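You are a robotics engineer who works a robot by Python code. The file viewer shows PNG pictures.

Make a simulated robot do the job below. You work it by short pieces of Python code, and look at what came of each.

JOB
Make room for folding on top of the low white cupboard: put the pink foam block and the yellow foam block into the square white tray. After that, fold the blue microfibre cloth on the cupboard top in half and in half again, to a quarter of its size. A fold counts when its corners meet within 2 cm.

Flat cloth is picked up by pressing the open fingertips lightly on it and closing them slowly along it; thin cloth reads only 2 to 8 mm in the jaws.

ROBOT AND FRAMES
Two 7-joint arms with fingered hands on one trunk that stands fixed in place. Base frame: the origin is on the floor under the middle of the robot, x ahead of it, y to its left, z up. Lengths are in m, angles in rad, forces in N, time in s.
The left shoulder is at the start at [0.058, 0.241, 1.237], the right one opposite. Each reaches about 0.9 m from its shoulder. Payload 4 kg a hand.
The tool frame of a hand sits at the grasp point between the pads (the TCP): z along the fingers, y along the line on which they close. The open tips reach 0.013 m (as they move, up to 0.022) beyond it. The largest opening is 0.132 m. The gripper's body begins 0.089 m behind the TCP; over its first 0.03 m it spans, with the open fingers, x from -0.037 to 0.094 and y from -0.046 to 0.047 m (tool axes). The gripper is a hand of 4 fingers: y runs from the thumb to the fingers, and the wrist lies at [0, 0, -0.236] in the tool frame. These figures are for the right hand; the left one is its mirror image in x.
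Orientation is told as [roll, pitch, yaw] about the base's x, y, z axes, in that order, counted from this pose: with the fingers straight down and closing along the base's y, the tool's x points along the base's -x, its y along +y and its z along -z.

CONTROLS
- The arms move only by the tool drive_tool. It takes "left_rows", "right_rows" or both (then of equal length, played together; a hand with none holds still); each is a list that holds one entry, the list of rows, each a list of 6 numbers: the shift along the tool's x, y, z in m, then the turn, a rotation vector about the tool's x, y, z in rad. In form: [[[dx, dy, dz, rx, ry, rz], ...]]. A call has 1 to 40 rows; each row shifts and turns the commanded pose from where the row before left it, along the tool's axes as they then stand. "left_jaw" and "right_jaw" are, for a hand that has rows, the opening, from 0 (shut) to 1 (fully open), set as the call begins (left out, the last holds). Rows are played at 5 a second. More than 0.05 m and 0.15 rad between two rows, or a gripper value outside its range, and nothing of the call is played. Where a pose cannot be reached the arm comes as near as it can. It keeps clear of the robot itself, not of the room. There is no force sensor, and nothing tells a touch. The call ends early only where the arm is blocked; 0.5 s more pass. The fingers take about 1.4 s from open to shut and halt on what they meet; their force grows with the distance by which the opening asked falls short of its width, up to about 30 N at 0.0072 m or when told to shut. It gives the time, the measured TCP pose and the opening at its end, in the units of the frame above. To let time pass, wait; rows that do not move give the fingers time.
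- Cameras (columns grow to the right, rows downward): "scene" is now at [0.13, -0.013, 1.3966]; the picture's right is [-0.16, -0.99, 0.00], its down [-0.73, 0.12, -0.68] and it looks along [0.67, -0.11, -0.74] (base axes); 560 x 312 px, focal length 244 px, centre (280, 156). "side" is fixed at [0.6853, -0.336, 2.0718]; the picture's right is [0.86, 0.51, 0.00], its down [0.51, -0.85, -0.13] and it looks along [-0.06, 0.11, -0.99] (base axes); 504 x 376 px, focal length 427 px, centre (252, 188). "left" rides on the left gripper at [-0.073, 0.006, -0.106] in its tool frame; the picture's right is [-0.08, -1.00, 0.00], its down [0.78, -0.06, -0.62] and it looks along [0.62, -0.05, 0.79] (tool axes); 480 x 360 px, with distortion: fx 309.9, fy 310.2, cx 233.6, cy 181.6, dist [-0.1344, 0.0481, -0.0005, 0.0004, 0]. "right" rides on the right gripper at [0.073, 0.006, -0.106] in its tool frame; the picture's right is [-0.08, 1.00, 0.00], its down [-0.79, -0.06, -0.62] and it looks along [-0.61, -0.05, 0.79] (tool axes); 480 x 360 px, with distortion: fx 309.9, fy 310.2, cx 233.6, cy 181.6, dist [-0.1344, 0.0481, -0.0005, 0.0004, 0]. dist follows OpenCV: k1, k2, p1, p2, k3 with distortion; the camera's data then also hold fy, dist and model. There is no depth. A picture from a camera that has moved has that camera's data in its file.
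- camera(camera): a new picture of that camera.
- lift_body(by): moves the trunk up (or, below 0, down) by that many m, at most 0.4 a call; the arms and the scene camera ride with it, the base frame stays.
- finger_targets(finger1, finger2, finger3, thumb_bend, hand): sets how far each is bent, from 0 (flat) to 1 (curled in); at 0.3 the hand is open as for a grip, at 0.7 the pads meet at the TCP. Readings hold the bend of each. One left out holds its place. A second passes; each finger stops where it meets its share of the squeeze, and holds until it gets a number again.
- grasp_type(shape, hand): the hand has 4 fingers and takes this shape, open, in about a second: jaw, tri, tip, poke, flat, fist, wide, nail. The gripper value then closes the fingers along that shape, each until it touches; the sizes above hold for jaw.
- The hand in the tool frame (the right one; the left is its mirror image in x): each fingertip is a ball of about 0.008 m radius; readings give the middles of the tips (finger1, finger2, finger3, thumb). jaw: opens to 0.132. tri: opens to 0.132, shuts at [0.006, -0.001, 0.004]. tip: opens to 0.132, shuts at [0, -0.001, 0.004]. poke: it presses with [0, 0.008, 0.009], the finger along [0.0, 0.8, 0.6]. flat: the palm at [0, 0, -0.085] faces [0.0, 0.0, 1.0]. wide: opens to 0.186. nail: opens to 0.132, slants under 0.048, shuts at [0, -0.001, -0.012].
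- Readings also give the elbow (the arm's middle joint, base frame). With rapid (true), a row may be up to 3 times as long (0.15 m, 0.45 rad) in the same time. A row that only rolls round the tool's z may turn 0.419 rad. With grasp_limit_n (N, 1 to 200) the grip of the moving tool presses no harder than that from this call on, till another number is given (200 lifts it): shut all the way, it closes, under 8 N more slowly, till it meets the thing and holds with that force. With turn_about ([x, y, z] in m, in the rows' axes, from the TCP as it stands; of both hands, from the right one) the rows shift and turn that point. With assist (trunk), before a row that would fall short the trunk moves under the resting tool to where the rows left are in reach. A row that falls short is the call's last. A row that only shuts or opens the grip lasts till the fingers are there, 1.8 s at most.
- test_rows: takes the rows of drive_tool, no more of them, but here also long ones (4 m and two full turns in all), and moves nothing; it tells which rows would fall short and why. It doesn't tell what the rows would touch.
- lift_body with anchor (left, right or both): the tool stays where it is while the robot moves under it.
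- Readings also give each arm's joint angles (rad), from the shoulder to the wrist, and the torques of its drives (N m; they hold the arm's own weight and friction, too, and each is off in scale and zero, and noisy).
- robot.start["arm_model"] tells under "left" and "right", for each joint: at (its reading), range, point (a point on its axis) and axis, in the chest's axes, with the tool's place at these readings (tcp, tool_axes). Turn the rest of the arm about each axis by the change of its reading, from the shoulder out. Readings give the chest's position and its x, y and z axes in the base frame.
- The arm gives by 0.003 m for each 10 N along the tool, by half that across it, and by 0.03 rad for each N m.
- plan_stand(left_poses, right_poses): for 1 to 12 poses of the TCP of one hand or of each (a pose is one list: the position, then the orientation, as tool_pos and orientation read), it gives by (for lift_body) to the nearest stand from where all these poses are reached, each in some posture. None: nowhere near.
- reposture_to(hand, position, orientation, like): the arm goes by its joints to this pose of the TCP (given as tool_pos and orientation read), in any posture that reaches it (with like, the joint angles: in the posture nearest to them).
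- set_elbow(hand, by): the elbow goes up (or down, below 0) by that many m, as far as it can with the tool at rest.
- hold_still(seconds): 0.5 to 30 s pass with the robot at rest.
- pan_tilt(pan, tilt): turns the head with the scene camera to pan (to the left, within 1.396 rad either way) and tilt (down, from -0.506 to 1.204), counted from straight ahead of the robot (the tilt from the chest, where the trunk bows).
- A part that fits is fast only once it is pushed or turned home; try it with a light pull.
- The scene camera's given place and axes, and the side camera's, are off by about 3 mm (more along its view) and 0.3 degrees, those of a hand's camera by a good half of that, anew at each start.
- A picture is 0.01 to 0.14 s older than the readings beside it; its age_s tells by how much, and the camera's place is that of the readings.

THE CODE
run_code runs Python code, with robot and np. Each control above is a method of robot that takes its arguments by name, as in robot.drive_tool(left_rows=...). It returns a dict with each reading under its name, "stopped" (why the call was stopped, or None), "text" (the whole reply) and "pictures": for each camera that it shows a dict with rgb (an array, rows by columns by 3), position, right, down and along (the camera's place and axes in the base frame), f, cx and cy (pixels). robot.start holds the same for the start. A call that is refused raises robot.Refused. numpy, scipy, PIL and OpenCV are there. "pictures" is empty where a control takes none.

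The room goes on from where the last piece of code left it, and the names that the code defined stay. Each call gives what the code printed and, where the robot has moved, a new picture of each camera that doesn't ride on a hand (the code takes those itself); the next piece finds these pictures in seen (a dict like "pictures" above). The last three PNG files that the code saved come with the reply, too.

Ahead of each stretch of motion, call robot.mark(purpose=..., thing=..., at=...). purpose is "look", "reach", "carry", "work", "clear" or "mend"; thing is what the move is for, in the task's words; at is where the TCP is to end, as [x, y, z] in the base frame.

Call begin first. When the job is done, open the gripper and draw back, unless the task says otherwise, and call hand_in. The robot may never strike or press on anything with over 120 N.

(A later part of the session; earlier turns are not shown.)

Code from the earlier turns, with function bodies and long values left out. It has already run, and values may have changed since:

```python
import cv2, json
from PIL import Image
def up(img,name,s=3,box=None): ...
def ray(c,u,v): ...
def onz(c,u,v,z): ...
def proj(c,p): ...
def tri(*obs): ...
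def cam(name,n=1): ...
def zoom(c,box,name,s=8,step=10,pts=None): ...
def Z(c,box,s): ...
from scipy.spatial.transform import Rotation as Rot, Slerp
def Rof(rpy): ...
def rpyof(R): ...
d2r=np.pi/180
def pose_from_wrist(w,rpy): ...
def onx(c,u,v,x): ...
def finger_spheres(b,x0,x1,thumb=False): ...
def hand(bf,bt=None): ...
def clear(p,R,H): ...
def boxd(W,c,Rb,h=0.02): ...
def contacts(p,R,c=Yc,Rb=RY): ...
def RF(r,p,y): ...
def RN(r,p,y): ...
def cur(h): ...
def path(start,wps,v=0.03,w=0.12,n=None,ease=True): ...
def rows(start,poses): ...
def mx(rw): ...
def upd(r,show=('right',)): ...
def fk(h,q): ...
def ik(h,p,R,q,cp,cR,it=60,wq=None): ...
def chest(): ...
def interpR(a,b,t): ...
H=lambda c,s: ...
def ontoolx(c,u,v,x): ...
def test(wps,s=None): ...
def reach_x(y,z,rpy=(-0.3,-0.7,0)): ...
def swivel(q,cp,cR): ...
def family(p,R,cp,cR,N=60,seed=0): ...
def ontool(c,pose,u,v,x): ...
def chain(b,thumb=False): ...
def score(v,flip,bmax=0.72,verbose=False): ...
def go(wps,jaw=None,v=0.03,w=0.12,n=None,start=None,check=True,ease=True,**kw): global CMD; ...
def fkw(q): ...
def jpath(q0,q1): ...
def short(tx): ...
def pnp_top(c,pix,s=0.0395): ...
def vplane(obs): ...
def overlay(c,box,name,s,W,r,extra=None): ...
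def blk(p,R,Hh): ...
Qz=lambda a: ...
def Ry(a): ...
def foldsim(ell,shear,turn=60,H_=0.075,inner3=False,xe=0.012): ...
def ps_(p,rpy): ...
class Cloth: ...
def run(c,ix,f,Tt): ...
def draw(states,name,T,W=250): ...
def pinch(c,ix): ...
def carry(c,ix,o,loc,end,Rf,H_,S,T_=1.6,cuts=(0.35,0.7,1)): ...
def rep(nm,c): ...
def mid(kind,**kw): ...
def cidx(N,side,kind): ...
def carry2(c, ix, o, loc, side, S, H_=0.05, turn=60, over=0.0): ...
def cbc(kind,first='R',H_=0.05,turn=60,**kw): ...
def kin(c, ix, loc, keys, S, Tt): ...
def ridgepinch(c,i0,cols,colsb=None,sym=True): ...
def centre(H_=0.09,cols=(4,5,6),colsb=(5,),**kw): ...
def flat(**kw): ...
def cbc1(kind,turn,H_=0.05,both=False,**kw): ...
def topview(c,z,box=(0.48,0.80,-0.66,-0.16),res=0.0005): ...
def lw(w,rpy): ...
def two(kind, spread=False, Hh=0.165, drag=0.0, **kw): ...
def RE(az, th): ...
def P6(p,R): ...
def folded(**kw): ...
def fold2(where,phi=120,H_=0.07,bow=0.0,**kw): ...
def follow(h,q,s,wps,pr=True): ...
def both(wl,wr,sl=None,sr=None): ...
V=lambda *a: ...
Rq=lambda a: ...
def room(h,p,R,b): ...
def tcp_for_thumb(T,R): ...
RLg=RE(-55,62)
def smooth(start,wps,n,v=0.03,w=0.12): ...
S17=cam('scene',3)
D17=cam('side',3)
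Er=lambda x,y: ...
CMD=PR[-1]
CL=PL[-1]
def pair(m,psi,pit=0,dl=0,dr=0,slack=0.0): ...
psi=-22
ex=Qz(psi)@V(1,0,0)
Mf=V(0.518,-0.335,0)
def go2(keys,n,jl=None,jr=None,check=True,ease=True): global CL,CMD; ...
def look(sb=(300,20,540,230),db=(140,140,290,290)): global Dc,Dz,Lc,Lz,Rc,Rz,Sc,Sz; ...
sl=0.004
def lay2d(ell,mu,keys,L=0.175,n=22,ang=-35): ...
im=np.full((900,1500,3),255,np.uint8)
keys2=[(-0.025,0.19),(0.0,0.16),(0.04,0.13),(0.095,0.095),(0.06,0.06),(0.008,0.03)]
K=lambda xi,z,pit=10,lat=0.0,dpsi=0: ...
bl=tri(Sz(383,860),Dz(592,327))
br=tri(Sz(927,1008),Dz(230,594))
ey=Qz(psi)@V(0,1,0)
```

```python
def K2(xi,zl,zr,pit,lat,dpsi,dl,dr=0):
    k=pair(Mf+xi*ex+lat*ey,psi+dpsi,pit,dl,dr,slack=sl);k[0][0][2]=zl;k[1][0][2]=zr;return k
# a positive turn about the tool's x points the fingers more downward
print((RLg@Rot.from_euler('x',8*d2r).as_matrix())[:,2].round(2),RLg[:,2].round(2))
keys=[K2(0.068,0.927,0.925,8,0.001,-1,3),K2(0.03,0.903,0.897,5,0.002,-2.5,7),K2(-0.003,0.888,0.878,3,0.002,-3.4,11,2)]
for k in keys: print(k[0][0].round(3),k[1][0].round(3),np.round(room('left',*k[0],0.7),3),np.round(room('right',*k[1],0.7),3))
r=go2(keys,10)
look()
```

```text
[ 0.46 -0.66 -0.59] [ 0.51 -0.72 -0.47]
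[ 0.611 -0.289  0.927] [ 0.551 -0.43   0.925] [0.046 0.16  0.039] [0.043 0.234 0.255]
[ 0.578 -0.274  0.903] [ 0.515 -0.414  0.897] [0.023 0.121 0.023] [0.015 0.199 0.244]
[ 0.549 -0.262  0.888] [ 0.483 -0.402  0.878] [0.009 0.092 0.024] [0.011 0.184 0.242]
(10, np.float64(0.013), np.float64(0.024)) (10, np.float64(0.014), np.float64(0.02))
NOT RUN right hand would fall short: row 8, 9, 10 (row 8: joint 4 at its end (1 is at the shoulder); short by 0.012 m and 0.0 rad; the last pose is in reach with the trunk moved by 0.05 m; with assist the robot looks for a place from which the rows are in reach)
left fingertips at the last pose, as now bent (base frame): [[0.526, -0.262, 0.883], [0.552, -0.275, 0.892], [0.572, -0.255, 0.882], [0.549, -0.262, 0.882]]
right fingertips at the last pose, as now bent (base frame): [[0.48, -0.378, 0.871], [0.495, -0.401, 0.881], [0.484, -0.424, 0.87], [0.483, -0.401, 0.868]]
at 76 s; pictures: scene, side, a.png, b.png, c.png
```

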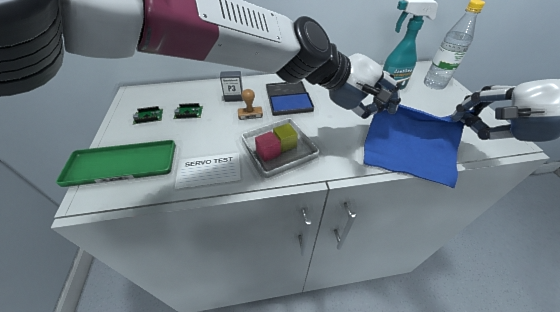

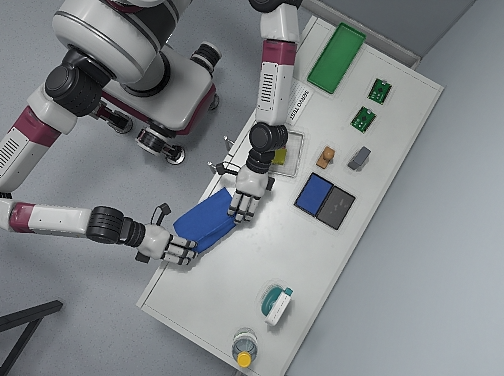

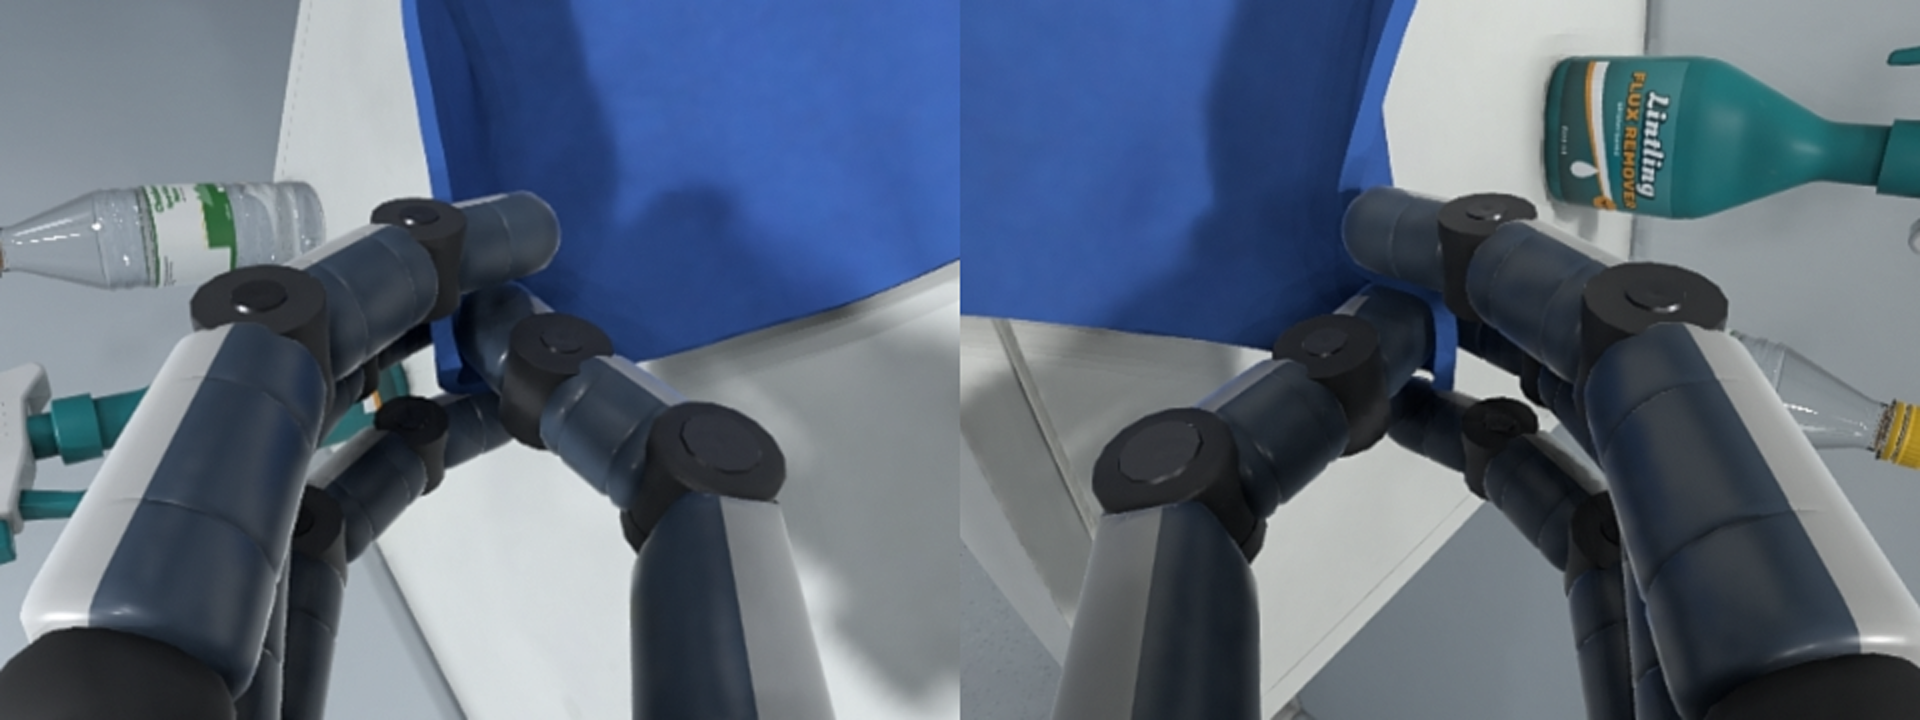

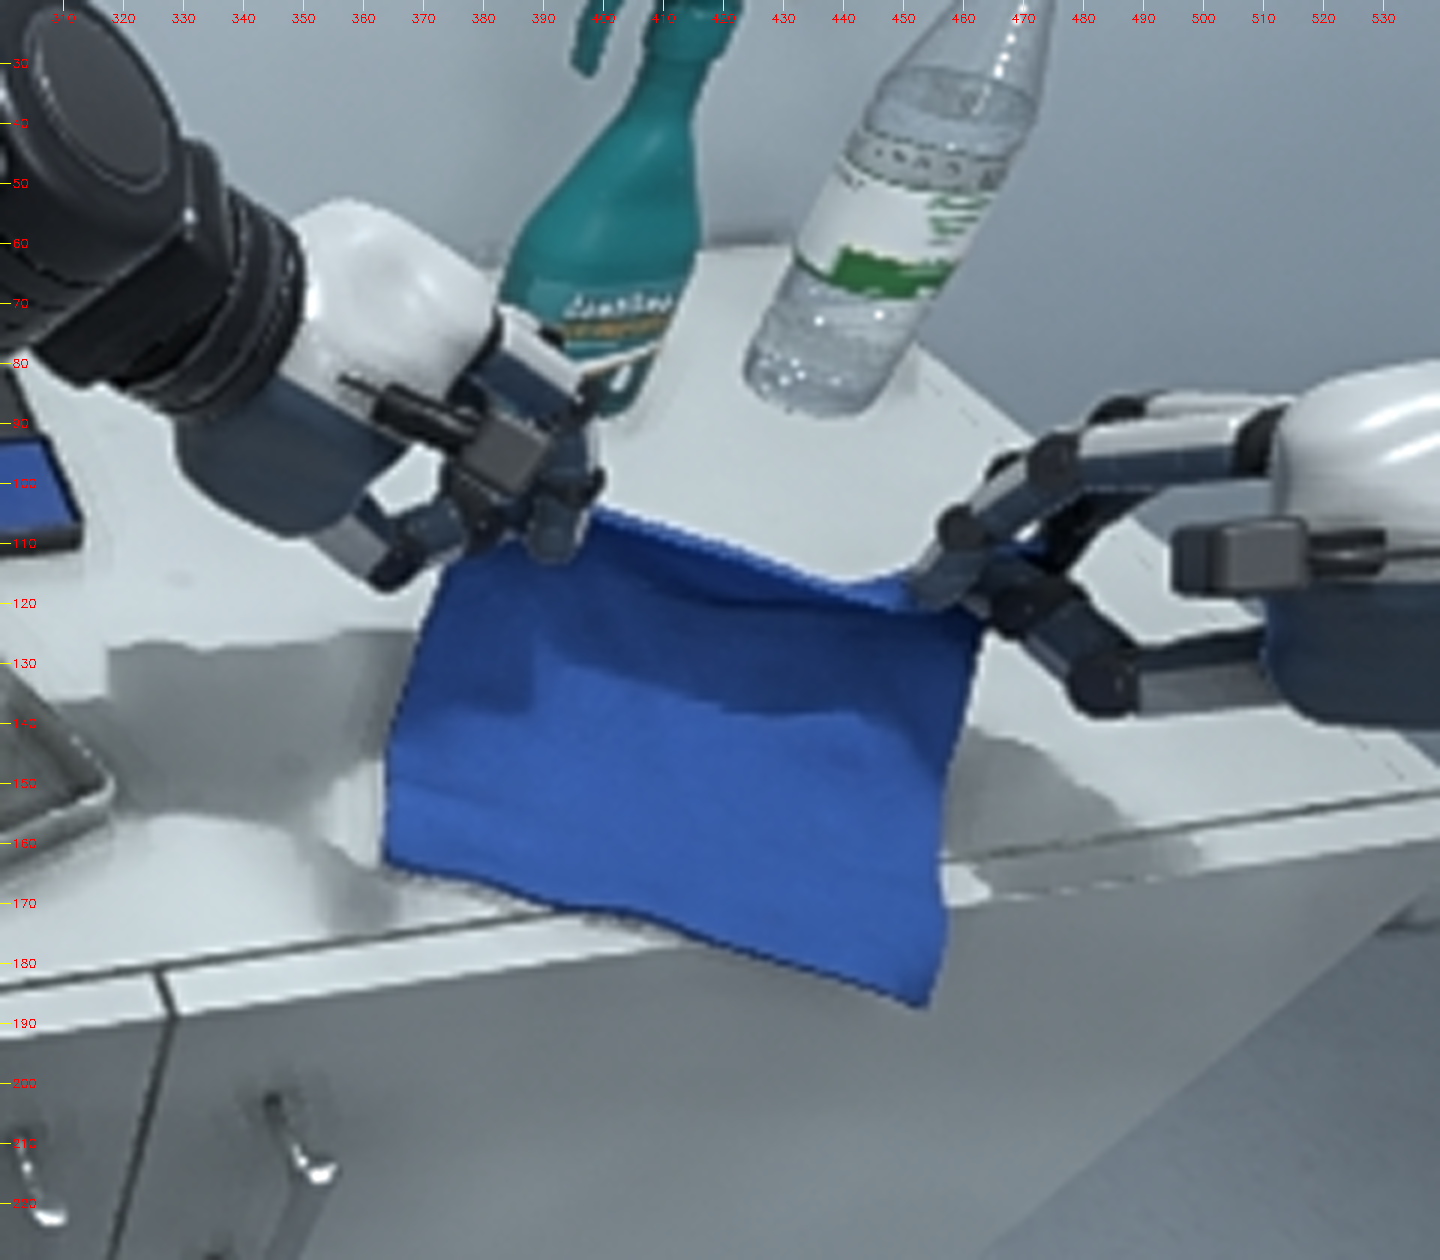

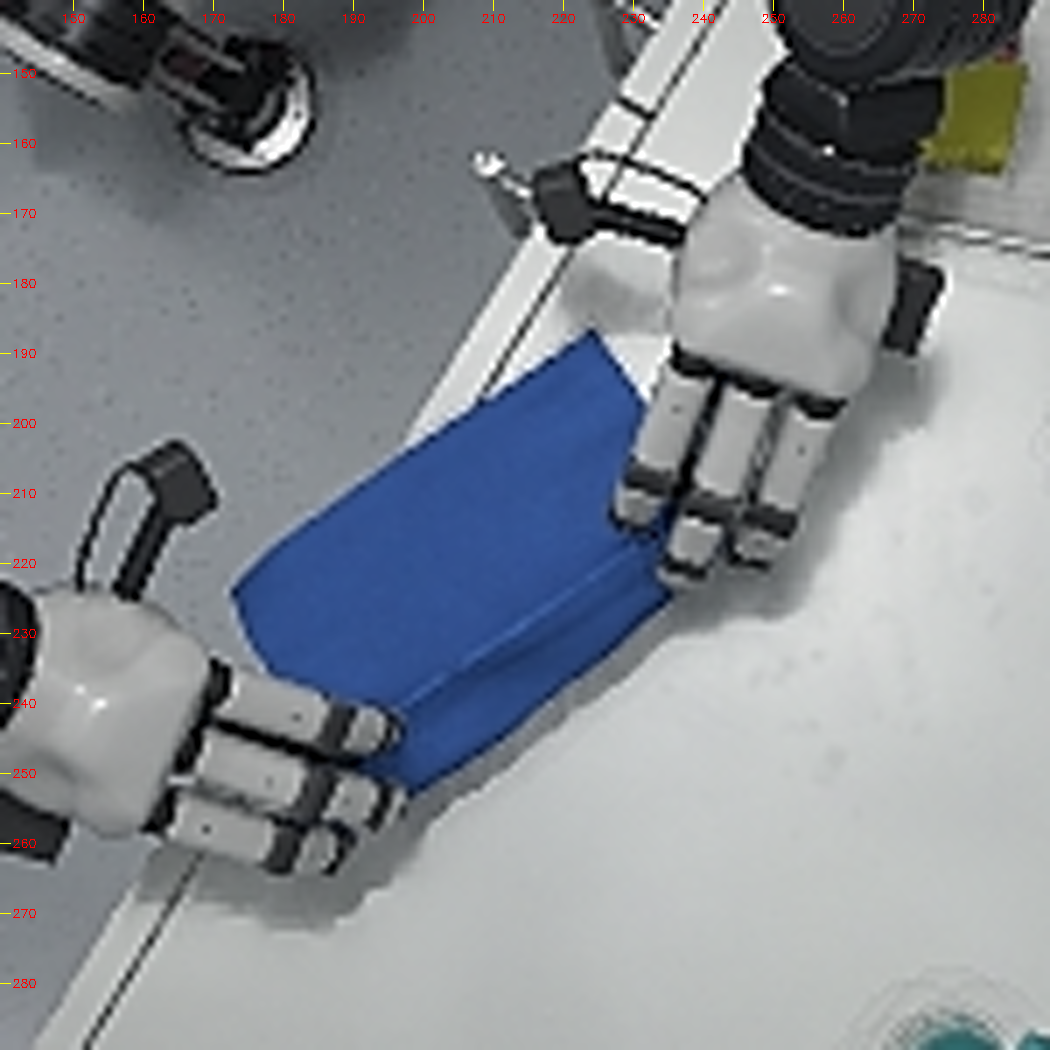

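```python
def yawR(k,a): return [k[0],(k[1][0],Qz(a)@k[1][1])]
keys=[yawR(K2(0.068,0.927,0.925,8,0.001,-1,3),2),yawR(K2(0.03,0.903,0.897,5,0.002,-2.5,7),8),yawR(K2(-0.003,0.888,0.878,3,0.002,-3.4,11,2),13)]
r=go2(keys,10)
look(sb=(320,90,560,250),db=(140,150,270,280))
```

```text
(10, np.float64(0.013), np.float64(0.024)) (10, np.float64(0.014), np.float64(0.027))
t 78.7 stopped None
left [0.55, -0.2614, 0.8886] [  49.5   -2.6 -170.3] gap 0.0 bend [0.77, 0.67, 0.76, 0.7] 
  q [2.402, -0.15, 0.901, 1.58, -0.042, -0.087, -0.92] elbow [0.4418, 0.1667, 1.2219] 
  tq [14.89, 3.96, 3.71, -3.92, -0.1, 0.2, 0.32]
right [0.4837, -0.4019, 0.8765] [ 57.7   1.2 -72.7] gap 0.0002 bend [0.76, 0.69, 0.76, 0.7] 
  q [2.175, 2.128, 1.096, 2.445, -1.929, -0.504, 0.113] elbow [-0.0089, -0.5449, 1.0294] 
  tq [-0.22, -2.41, 5.61, 0.69, 0.06, 0.88, -0.13]
err [0.001  0.001  0.0006] [ 0.0007 -0.0003 -0.0015]
at 79 s; pictures: scene, side, a.png, b.png, c.png
```

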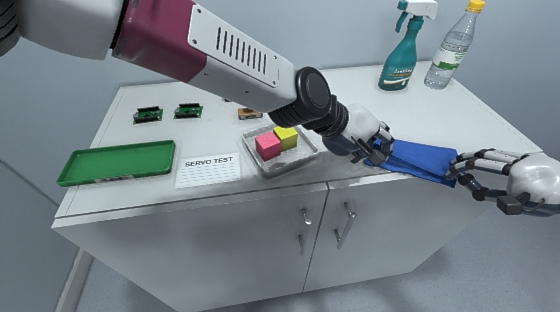

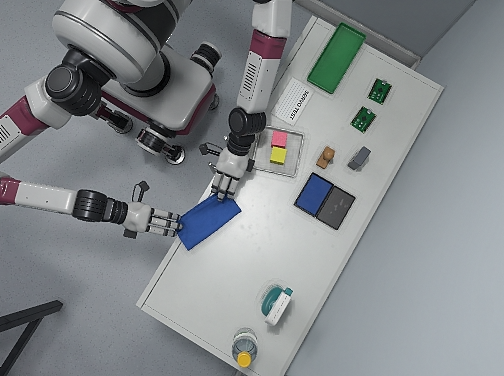

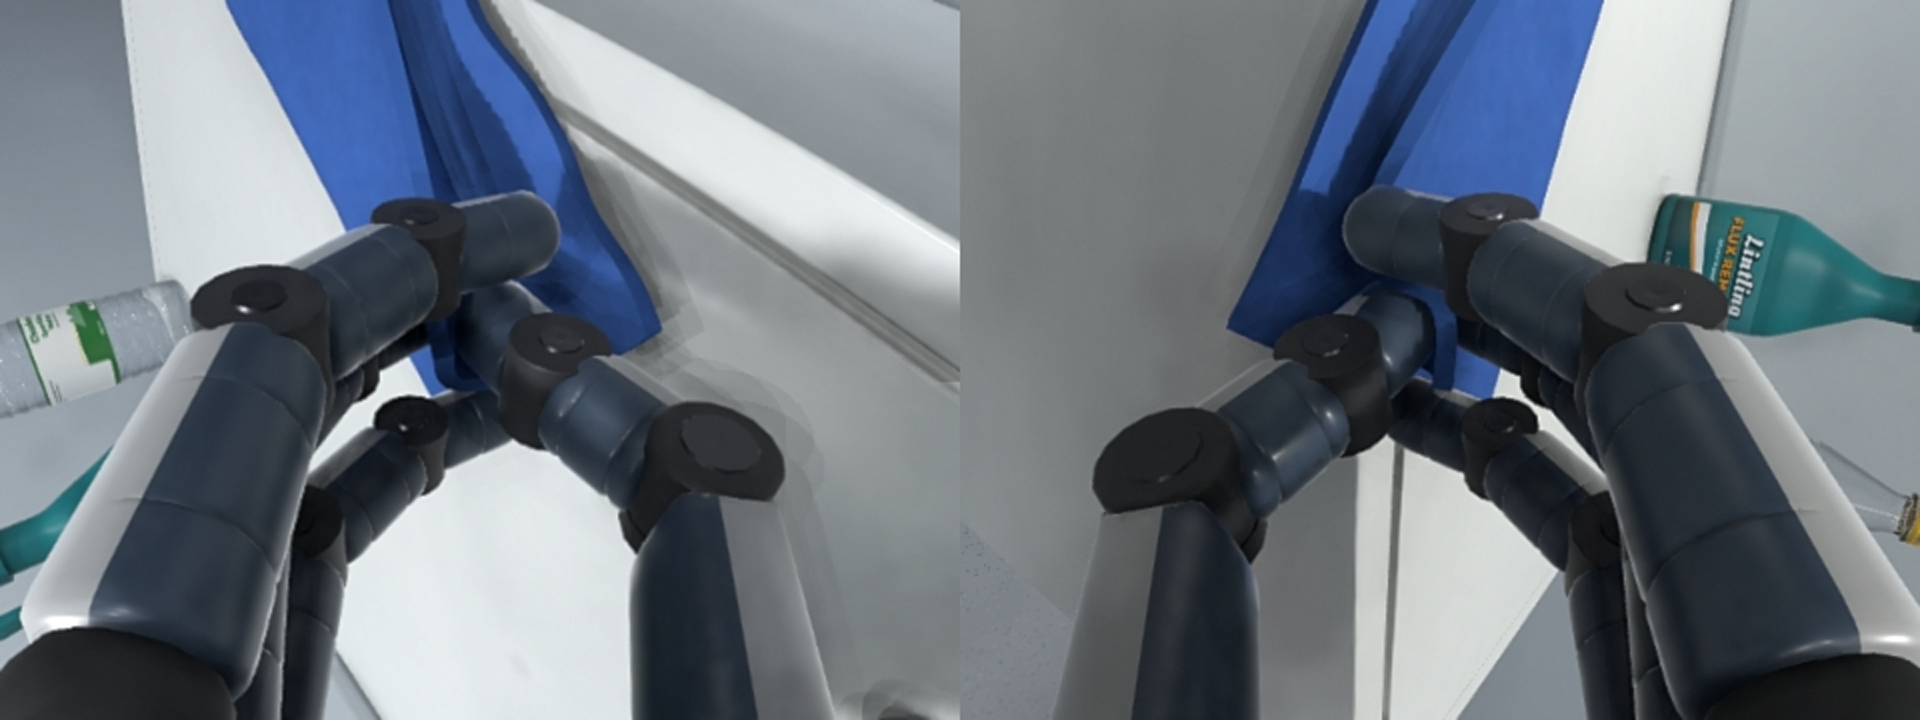

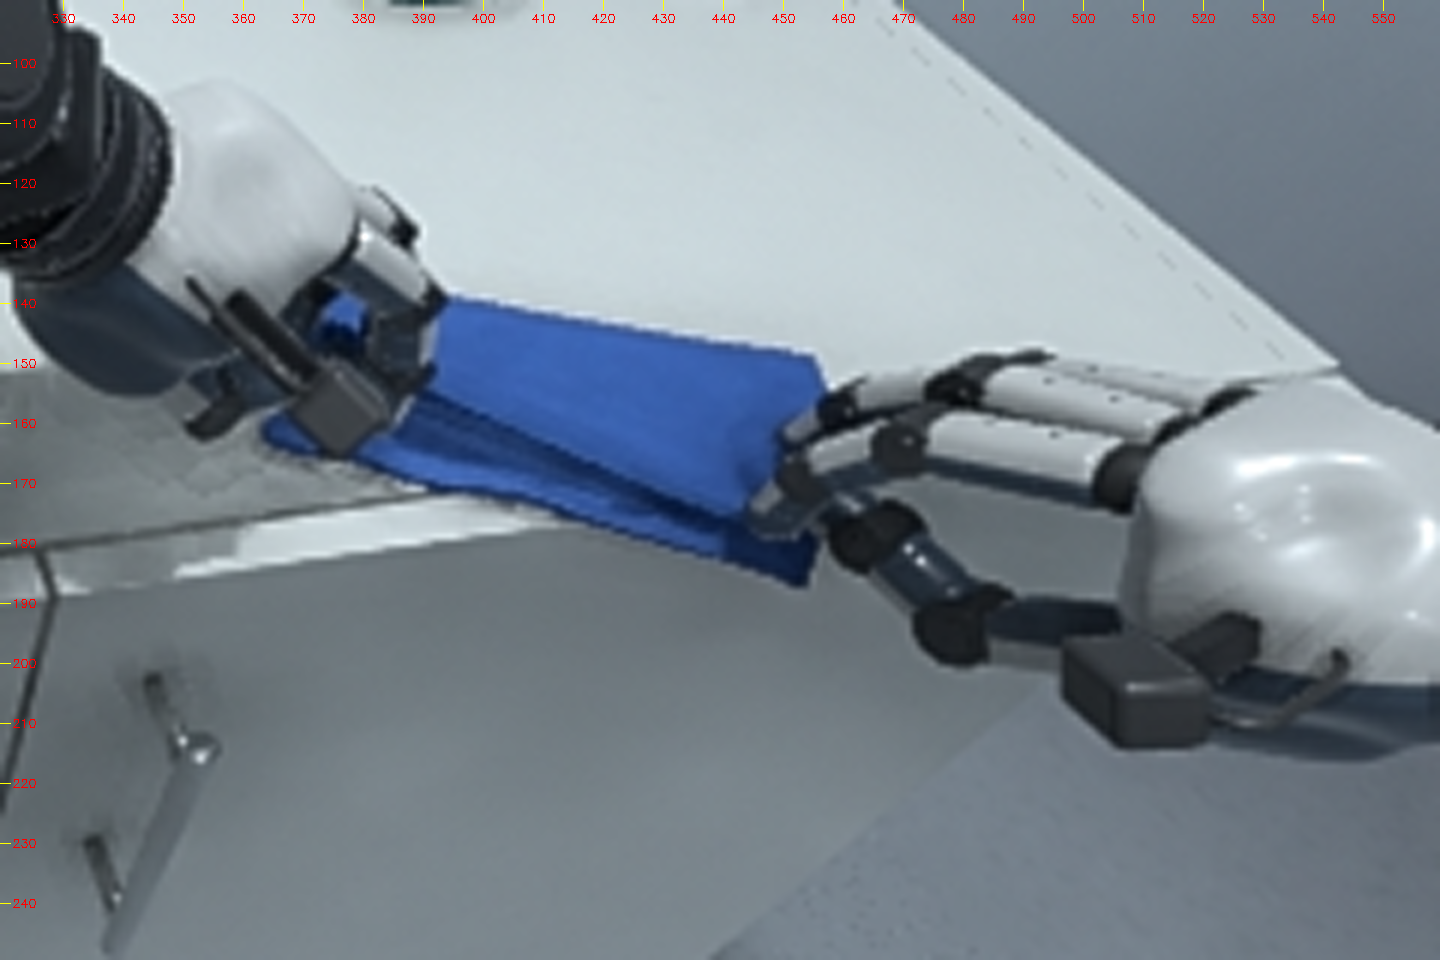

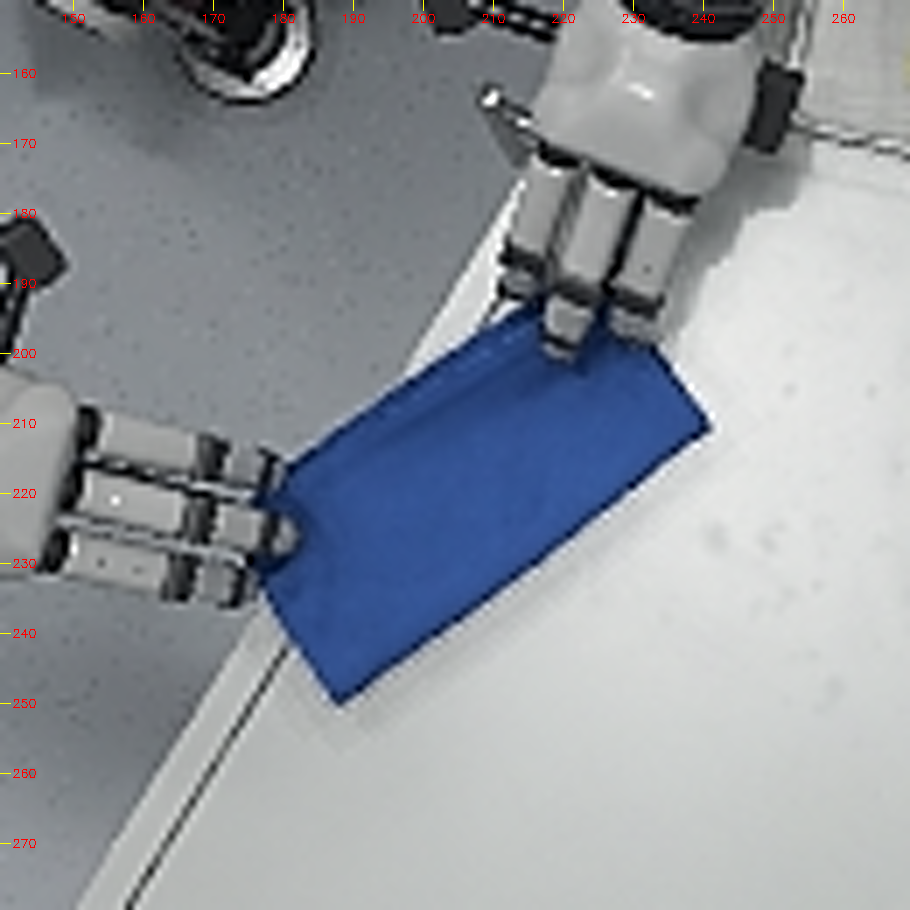

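```python
bl=tri(Lz(661,328),Sz(263,435));br=tri(Rz(1228,327),Sz(806,587));print(bl,br)
cr=tri(Dz(338,707),Sz(812,357));print('crease R',cr,'crease L',onz(*Dz(711,427),0.865).round(4))
f=lambda p:(round(float((p-Mf)@ex),4),round(float((p-Mf)@ey),4))
print('bl',f(bl[0]),'br',f(br[0]),'crR',f(onz(*Dz(338,707),0.865)),'crL',f(onz(*Dz(711,427),0.865)))
print('bottom edge mid',f(onz(*Dz(410,372),0.857)),'top edge mid',[f(onz(*Dz(435,372),z)) for z in (0.875,0.885)],'tcp',f(cur('left')[0]),f(cur('right')[0]))
zoom(Dc,(165,180,250,260),'a.png',14)
```

```text
(array([ 0.539 , -0.2351,  0.865 ]), [0.0006, 0.0006]) (array([ 0.4723, -0.4117,  0.8284]), [0.0007, 0.0007])
crease R (array([ 0.5446, -0.447 ,  0.862 ]), [0.0009, 0.0009]) crease L [ 0.6148 -0.2752  0.865 ]
bl (-0.018, 0.1005) br (-0.0136, -0.0882) crR (0.0664, -0.0943) crL (0.0673, 0.0917)
bottom edge mid (-0.0255, 0.0078) top edge mid [(-0.0167, 0.0166), (-0.0153, 0.017)] tcp (0.0021, 0.0802) (-0.0067, -0.0749)
at 79 s; pictures: a.png
```

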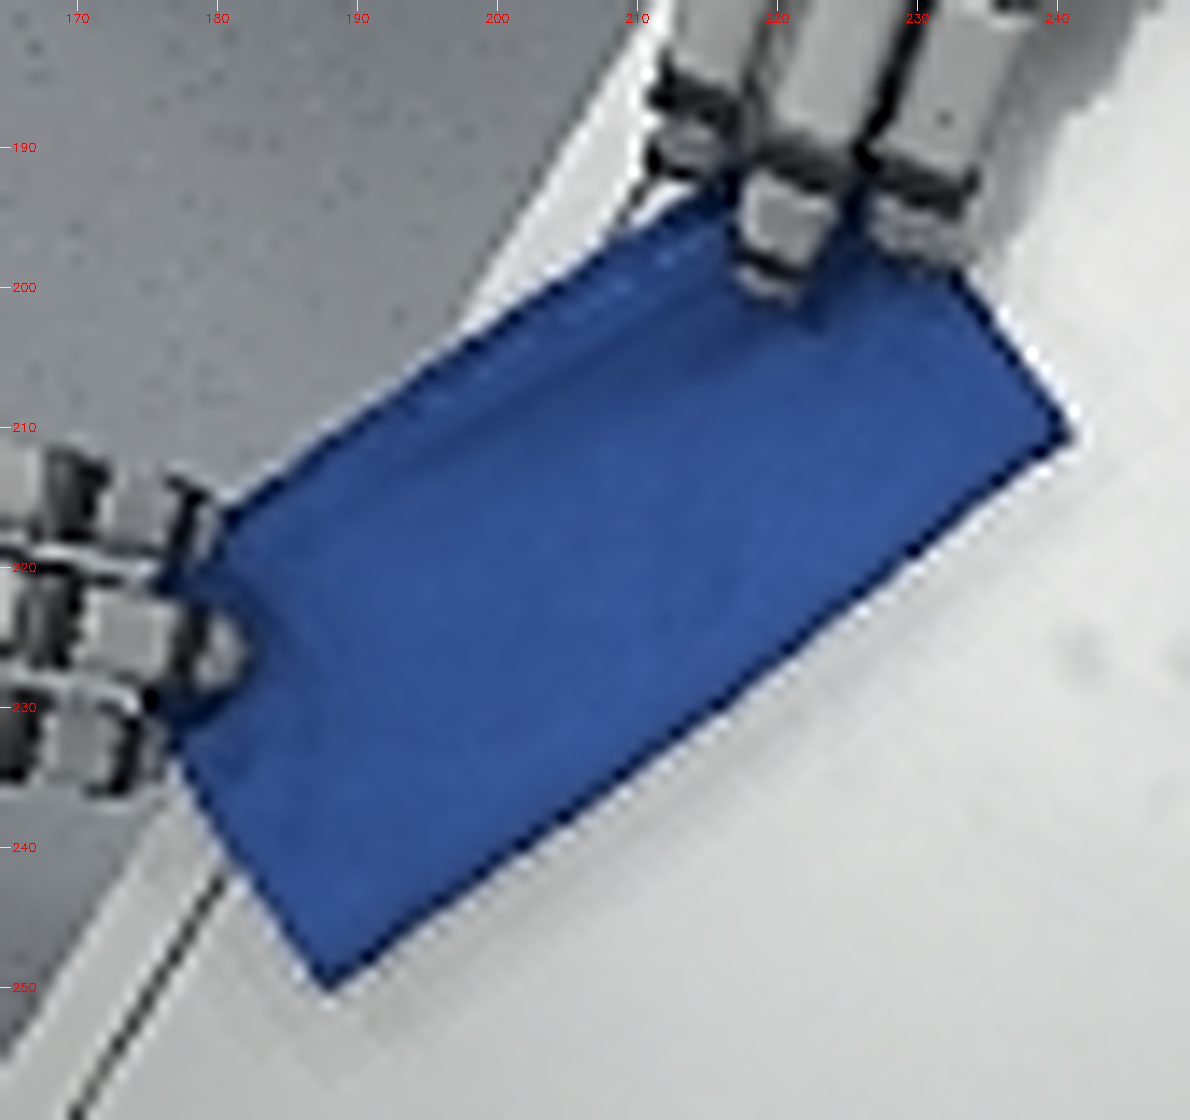

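```python
robot.mark(purpose='clear',thing='blue microfibre cloth',at=[0.452,-0.45,0.86])
r=upd(robot.finger_targets(hand='left',finger1=0.56,finger2=0.56,finger3=0.56),('left',))
sL=CL;sR=CMD
dL=(-ex*0.6+ey*0.8)
WL=[(sL[0]+0.012*dL+V(0,0,0.004),sL[1]),(sL[0]+0.04*dL+V(0,0,0.012),sL[1]),(V(0.50,-0.10,0.96),RE(-45,40)),(V(0.48,0.12,0.98),RE(-10,15))]
PL=path(sL,WL[:2],n=6,ease=False);PL=[(sL[0]+0.003*dL+V(0,0,0.002),sL[1])]+PL+path(PL[-1],WL[2:],n=13)[0:]
dR=V(-0.85,-0.53,0)
WR=[(sR[0]+0.035*dR+V(0,0,0.002),Qz(8)@sR[1]),(V(0.452,-0.452,0.865),RE(50,62))]
PR=[sR,sR]+path(sR,WR,n=11);PR+=[PR[-1]]*(len(PL)-len(PR))
print(mx(rows(sL,PL)),mx(rows(sR,PR)),np.min([room('left',p,R,0.68) for p,R in PL],0).round(3),np.min([room('right',p,R,0.58) for p,R in PR],0).round(3))
tx=both(PL,PR,sL,sR);print(tx[:300])
if 'fall short' not in tx:
    r=upd(robot.drive_tool(left_rows=[rows(sL,PL)],right_rows=[rows(sR,PR)],right_jaw=0.30),('left','right'));CL,CMD=PL[-1],PR[-1]
look(sb=(320,90,560,250),db=(140,150,270,280))
```

```text
t 79.9 stopped None
left [0.5499, -0.2614, 0.8888] [  49.4   -2.6 -170.3] gap 0.0095 bend [0.72, 0.57, 0.72, 0.74] 
  q [2.403, -0.152, 0.901, 1.578, -0.042, -0.089, -0.92] elbow [0.4418, 0.1667, 1.2219] 
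  tq [15.2, 4.82, 4.05, -3.24, -0.01, 0.23, 0.26]
(20, np.float64(0.036), np.float64(0.136)) (20, np.float64(0.015), np.float64(0.062)) [0.009 0.091 0.015] [0.017 0.19  0.238]
every row is in reach
left fingertips at the last pose, as now bent (base frame): [[0.485, 0.096, 0.979], [0.512, 0.115, 0.983], [0.493, 0.141, 0.979], [0.489, 0.119, 0.988]]
right fingertips at the last pose, as now bent (base frame): [[0.434, -0.438, 0.857], [0.459, -0.444, 0.868], [0.47, -0.467, 
t 84.7 stopped None
left [0.4798, 0.1208, 0.982] [  15.1   -0.1 -100. ] gap 0.0172 bend [0.56, 0.56, 0.56, 0.93] 
  q [2.641, 0.691, 1.227, 2.293, 1.826, 1.269, -1.801] elbow [0.3534, 0.4375, 1.2685] 
  tq [11.27, -4.3, 4.12, -4.05, -0.29, -0.17, 0.27]
right [0.4515, -0.4509, 0.8632] [ 62.2  -0.2 -40.5] gap 0.0404 bend [0.58, 0.58, 0.58, 0.58] 
  q [2.41, 2.121, 0.991, 1.934, -0.834, -1.023, -1.307] elbow [0.0058, -0.5474, 0.9985] 
  tq [0.54, -6.48, 6.94, 1.49, 0.71, 0.28, -0.03]
at 85 s; pictures: scene, side, a.png, b.png, c.png
```

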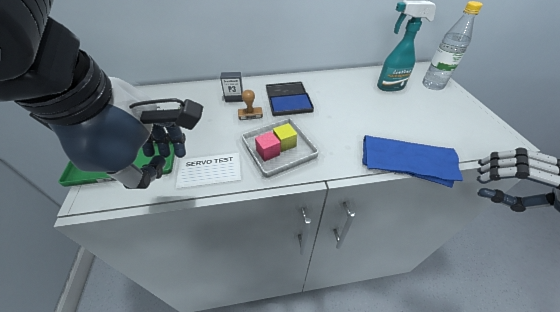

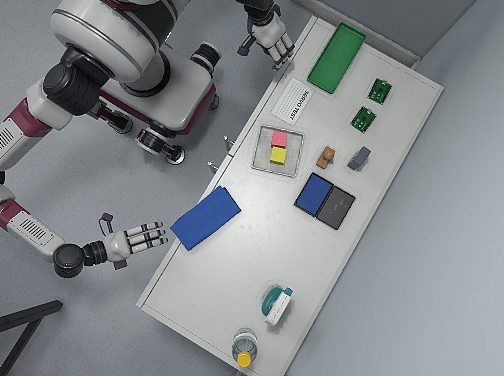

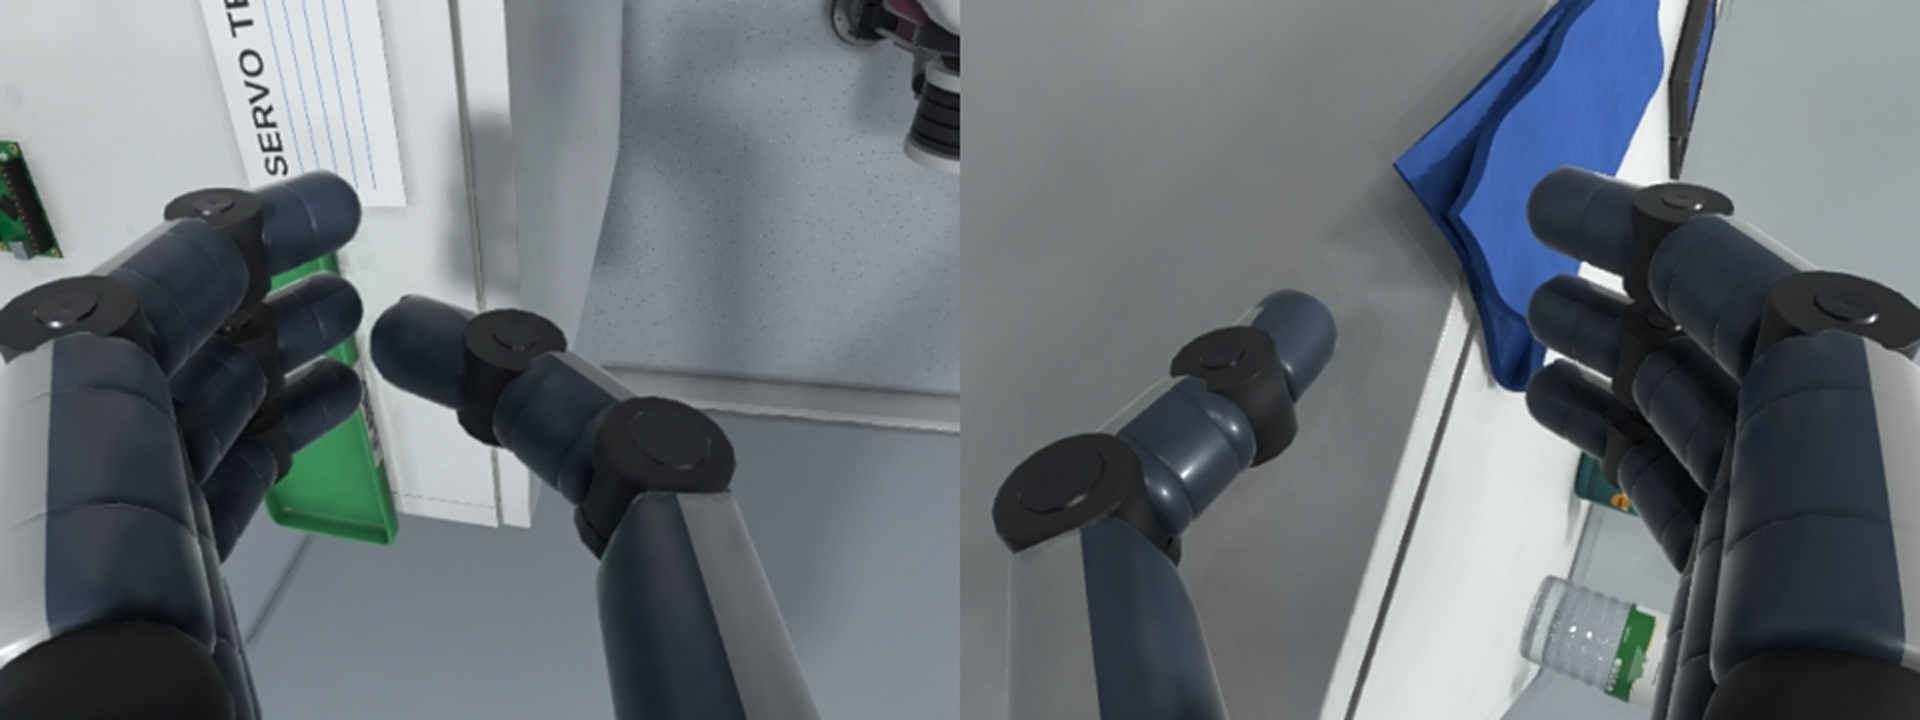

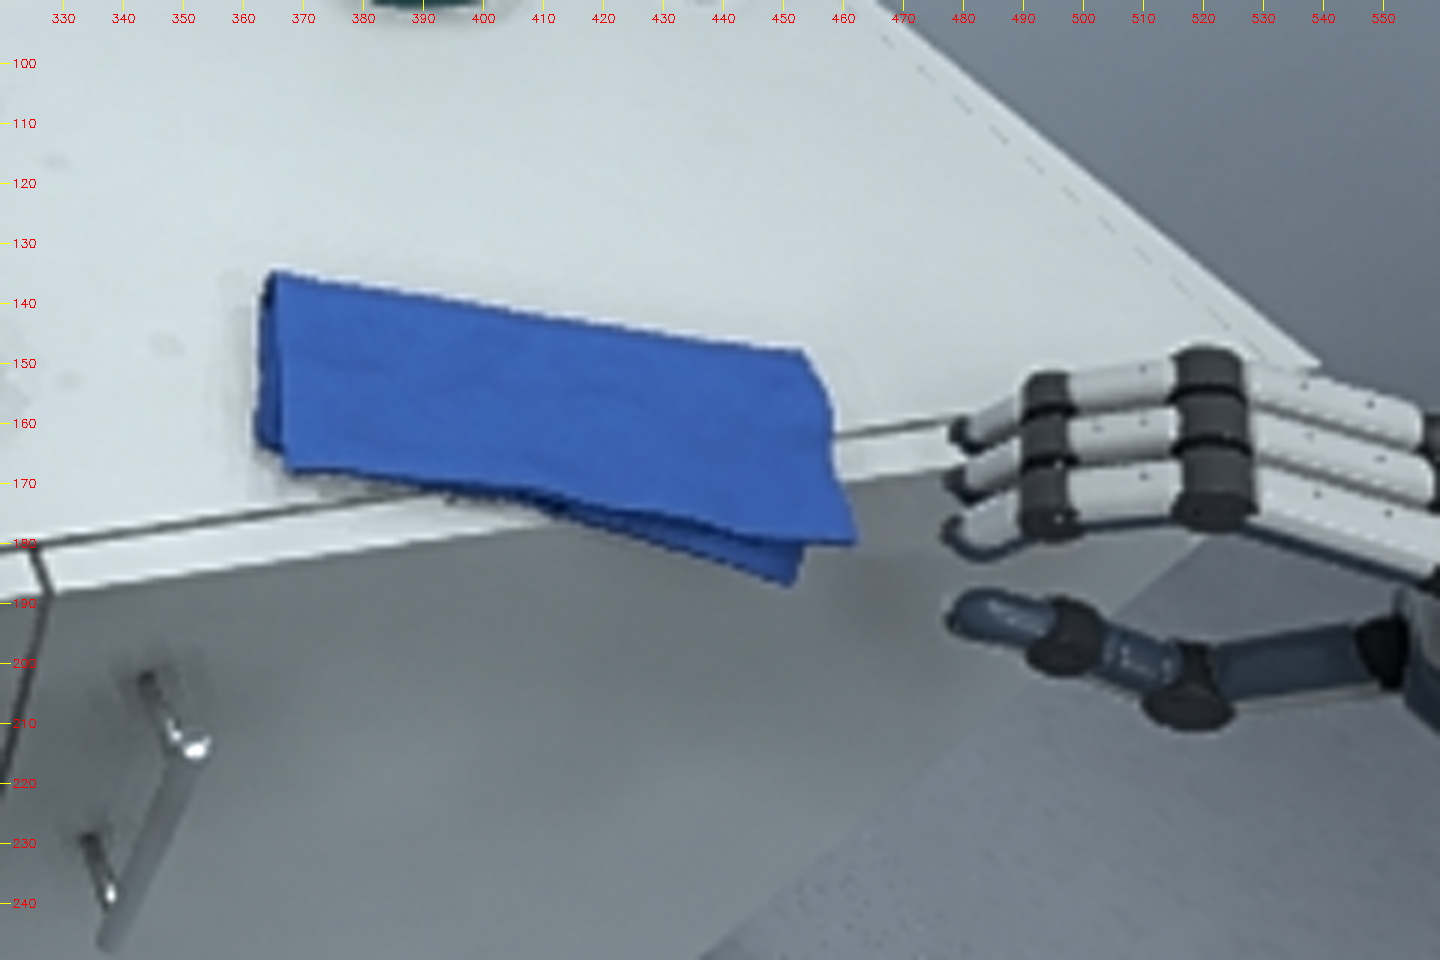

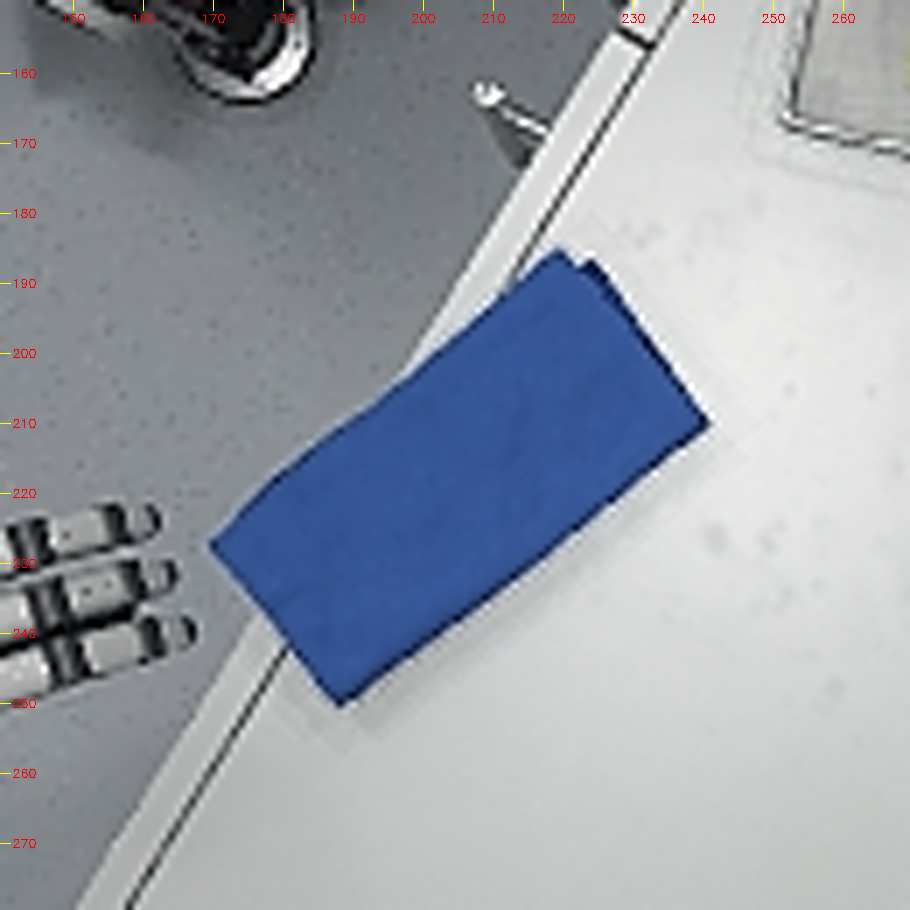

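```python
TL=tri(Sz(286,470),Dz(559,247));BL=tri(Sz(257,440),Dz(593,258));TR=tri(Sz(857,543),Dz(207,545),Rz(1456,216));BR=tri(Sz(792,587),Rz(1394,164))
for nm,a in (('TL',TL),('BL',BL),('TR',TR),('BR',BR)): print(nm,a,f(a[0]))
print(np.linalg.norm(TL[0]-BL[0]),np.linalg.norm(TR[0]-BR[0]))
print('crease',tri(Sz(272,272),Dz(710,423)),tri(Sz(803,352),Dz(340,708)))
zoom(Rc,(195,0,370,210),'a.png',6)
S20=cam('scene',8);D20=cam('side',8);zoom(S20,(350,125,410,180),'b.png',18);zoom(D20,(205,175,250,220),'c.png',22)
```

```text
TL (array([ 0.5246, -0.2421,  0.8617]), [0.0019, 0.0019]) (-0.0287, 0.0886)
BL (array([ 0.5391, -0.2384,  0.8612]), [0.0024, 0.0024]) (-0.0166, 0.0975)
TR (array([ 0.467 , -0.4195,  0.8553]), [0.0038, 0.0037, 0.0015]) (-0.0156, -0.0975)
BR (array([ 0.4706, -0.4078,  0.8311]), [0.0005, 0.0005]) (-0.0167, -0.0853)
0.014972975656161408 0.027119918878934716
crease (array([ 0.6145, -0.2729,  0.8667]), [0.0014, 0.0014]) (array([ 0.5456, -0.4469,  0.864 ]), [0.0007, 0.0007])
at 85 s; pictures: a.png, b.png, c.png
```

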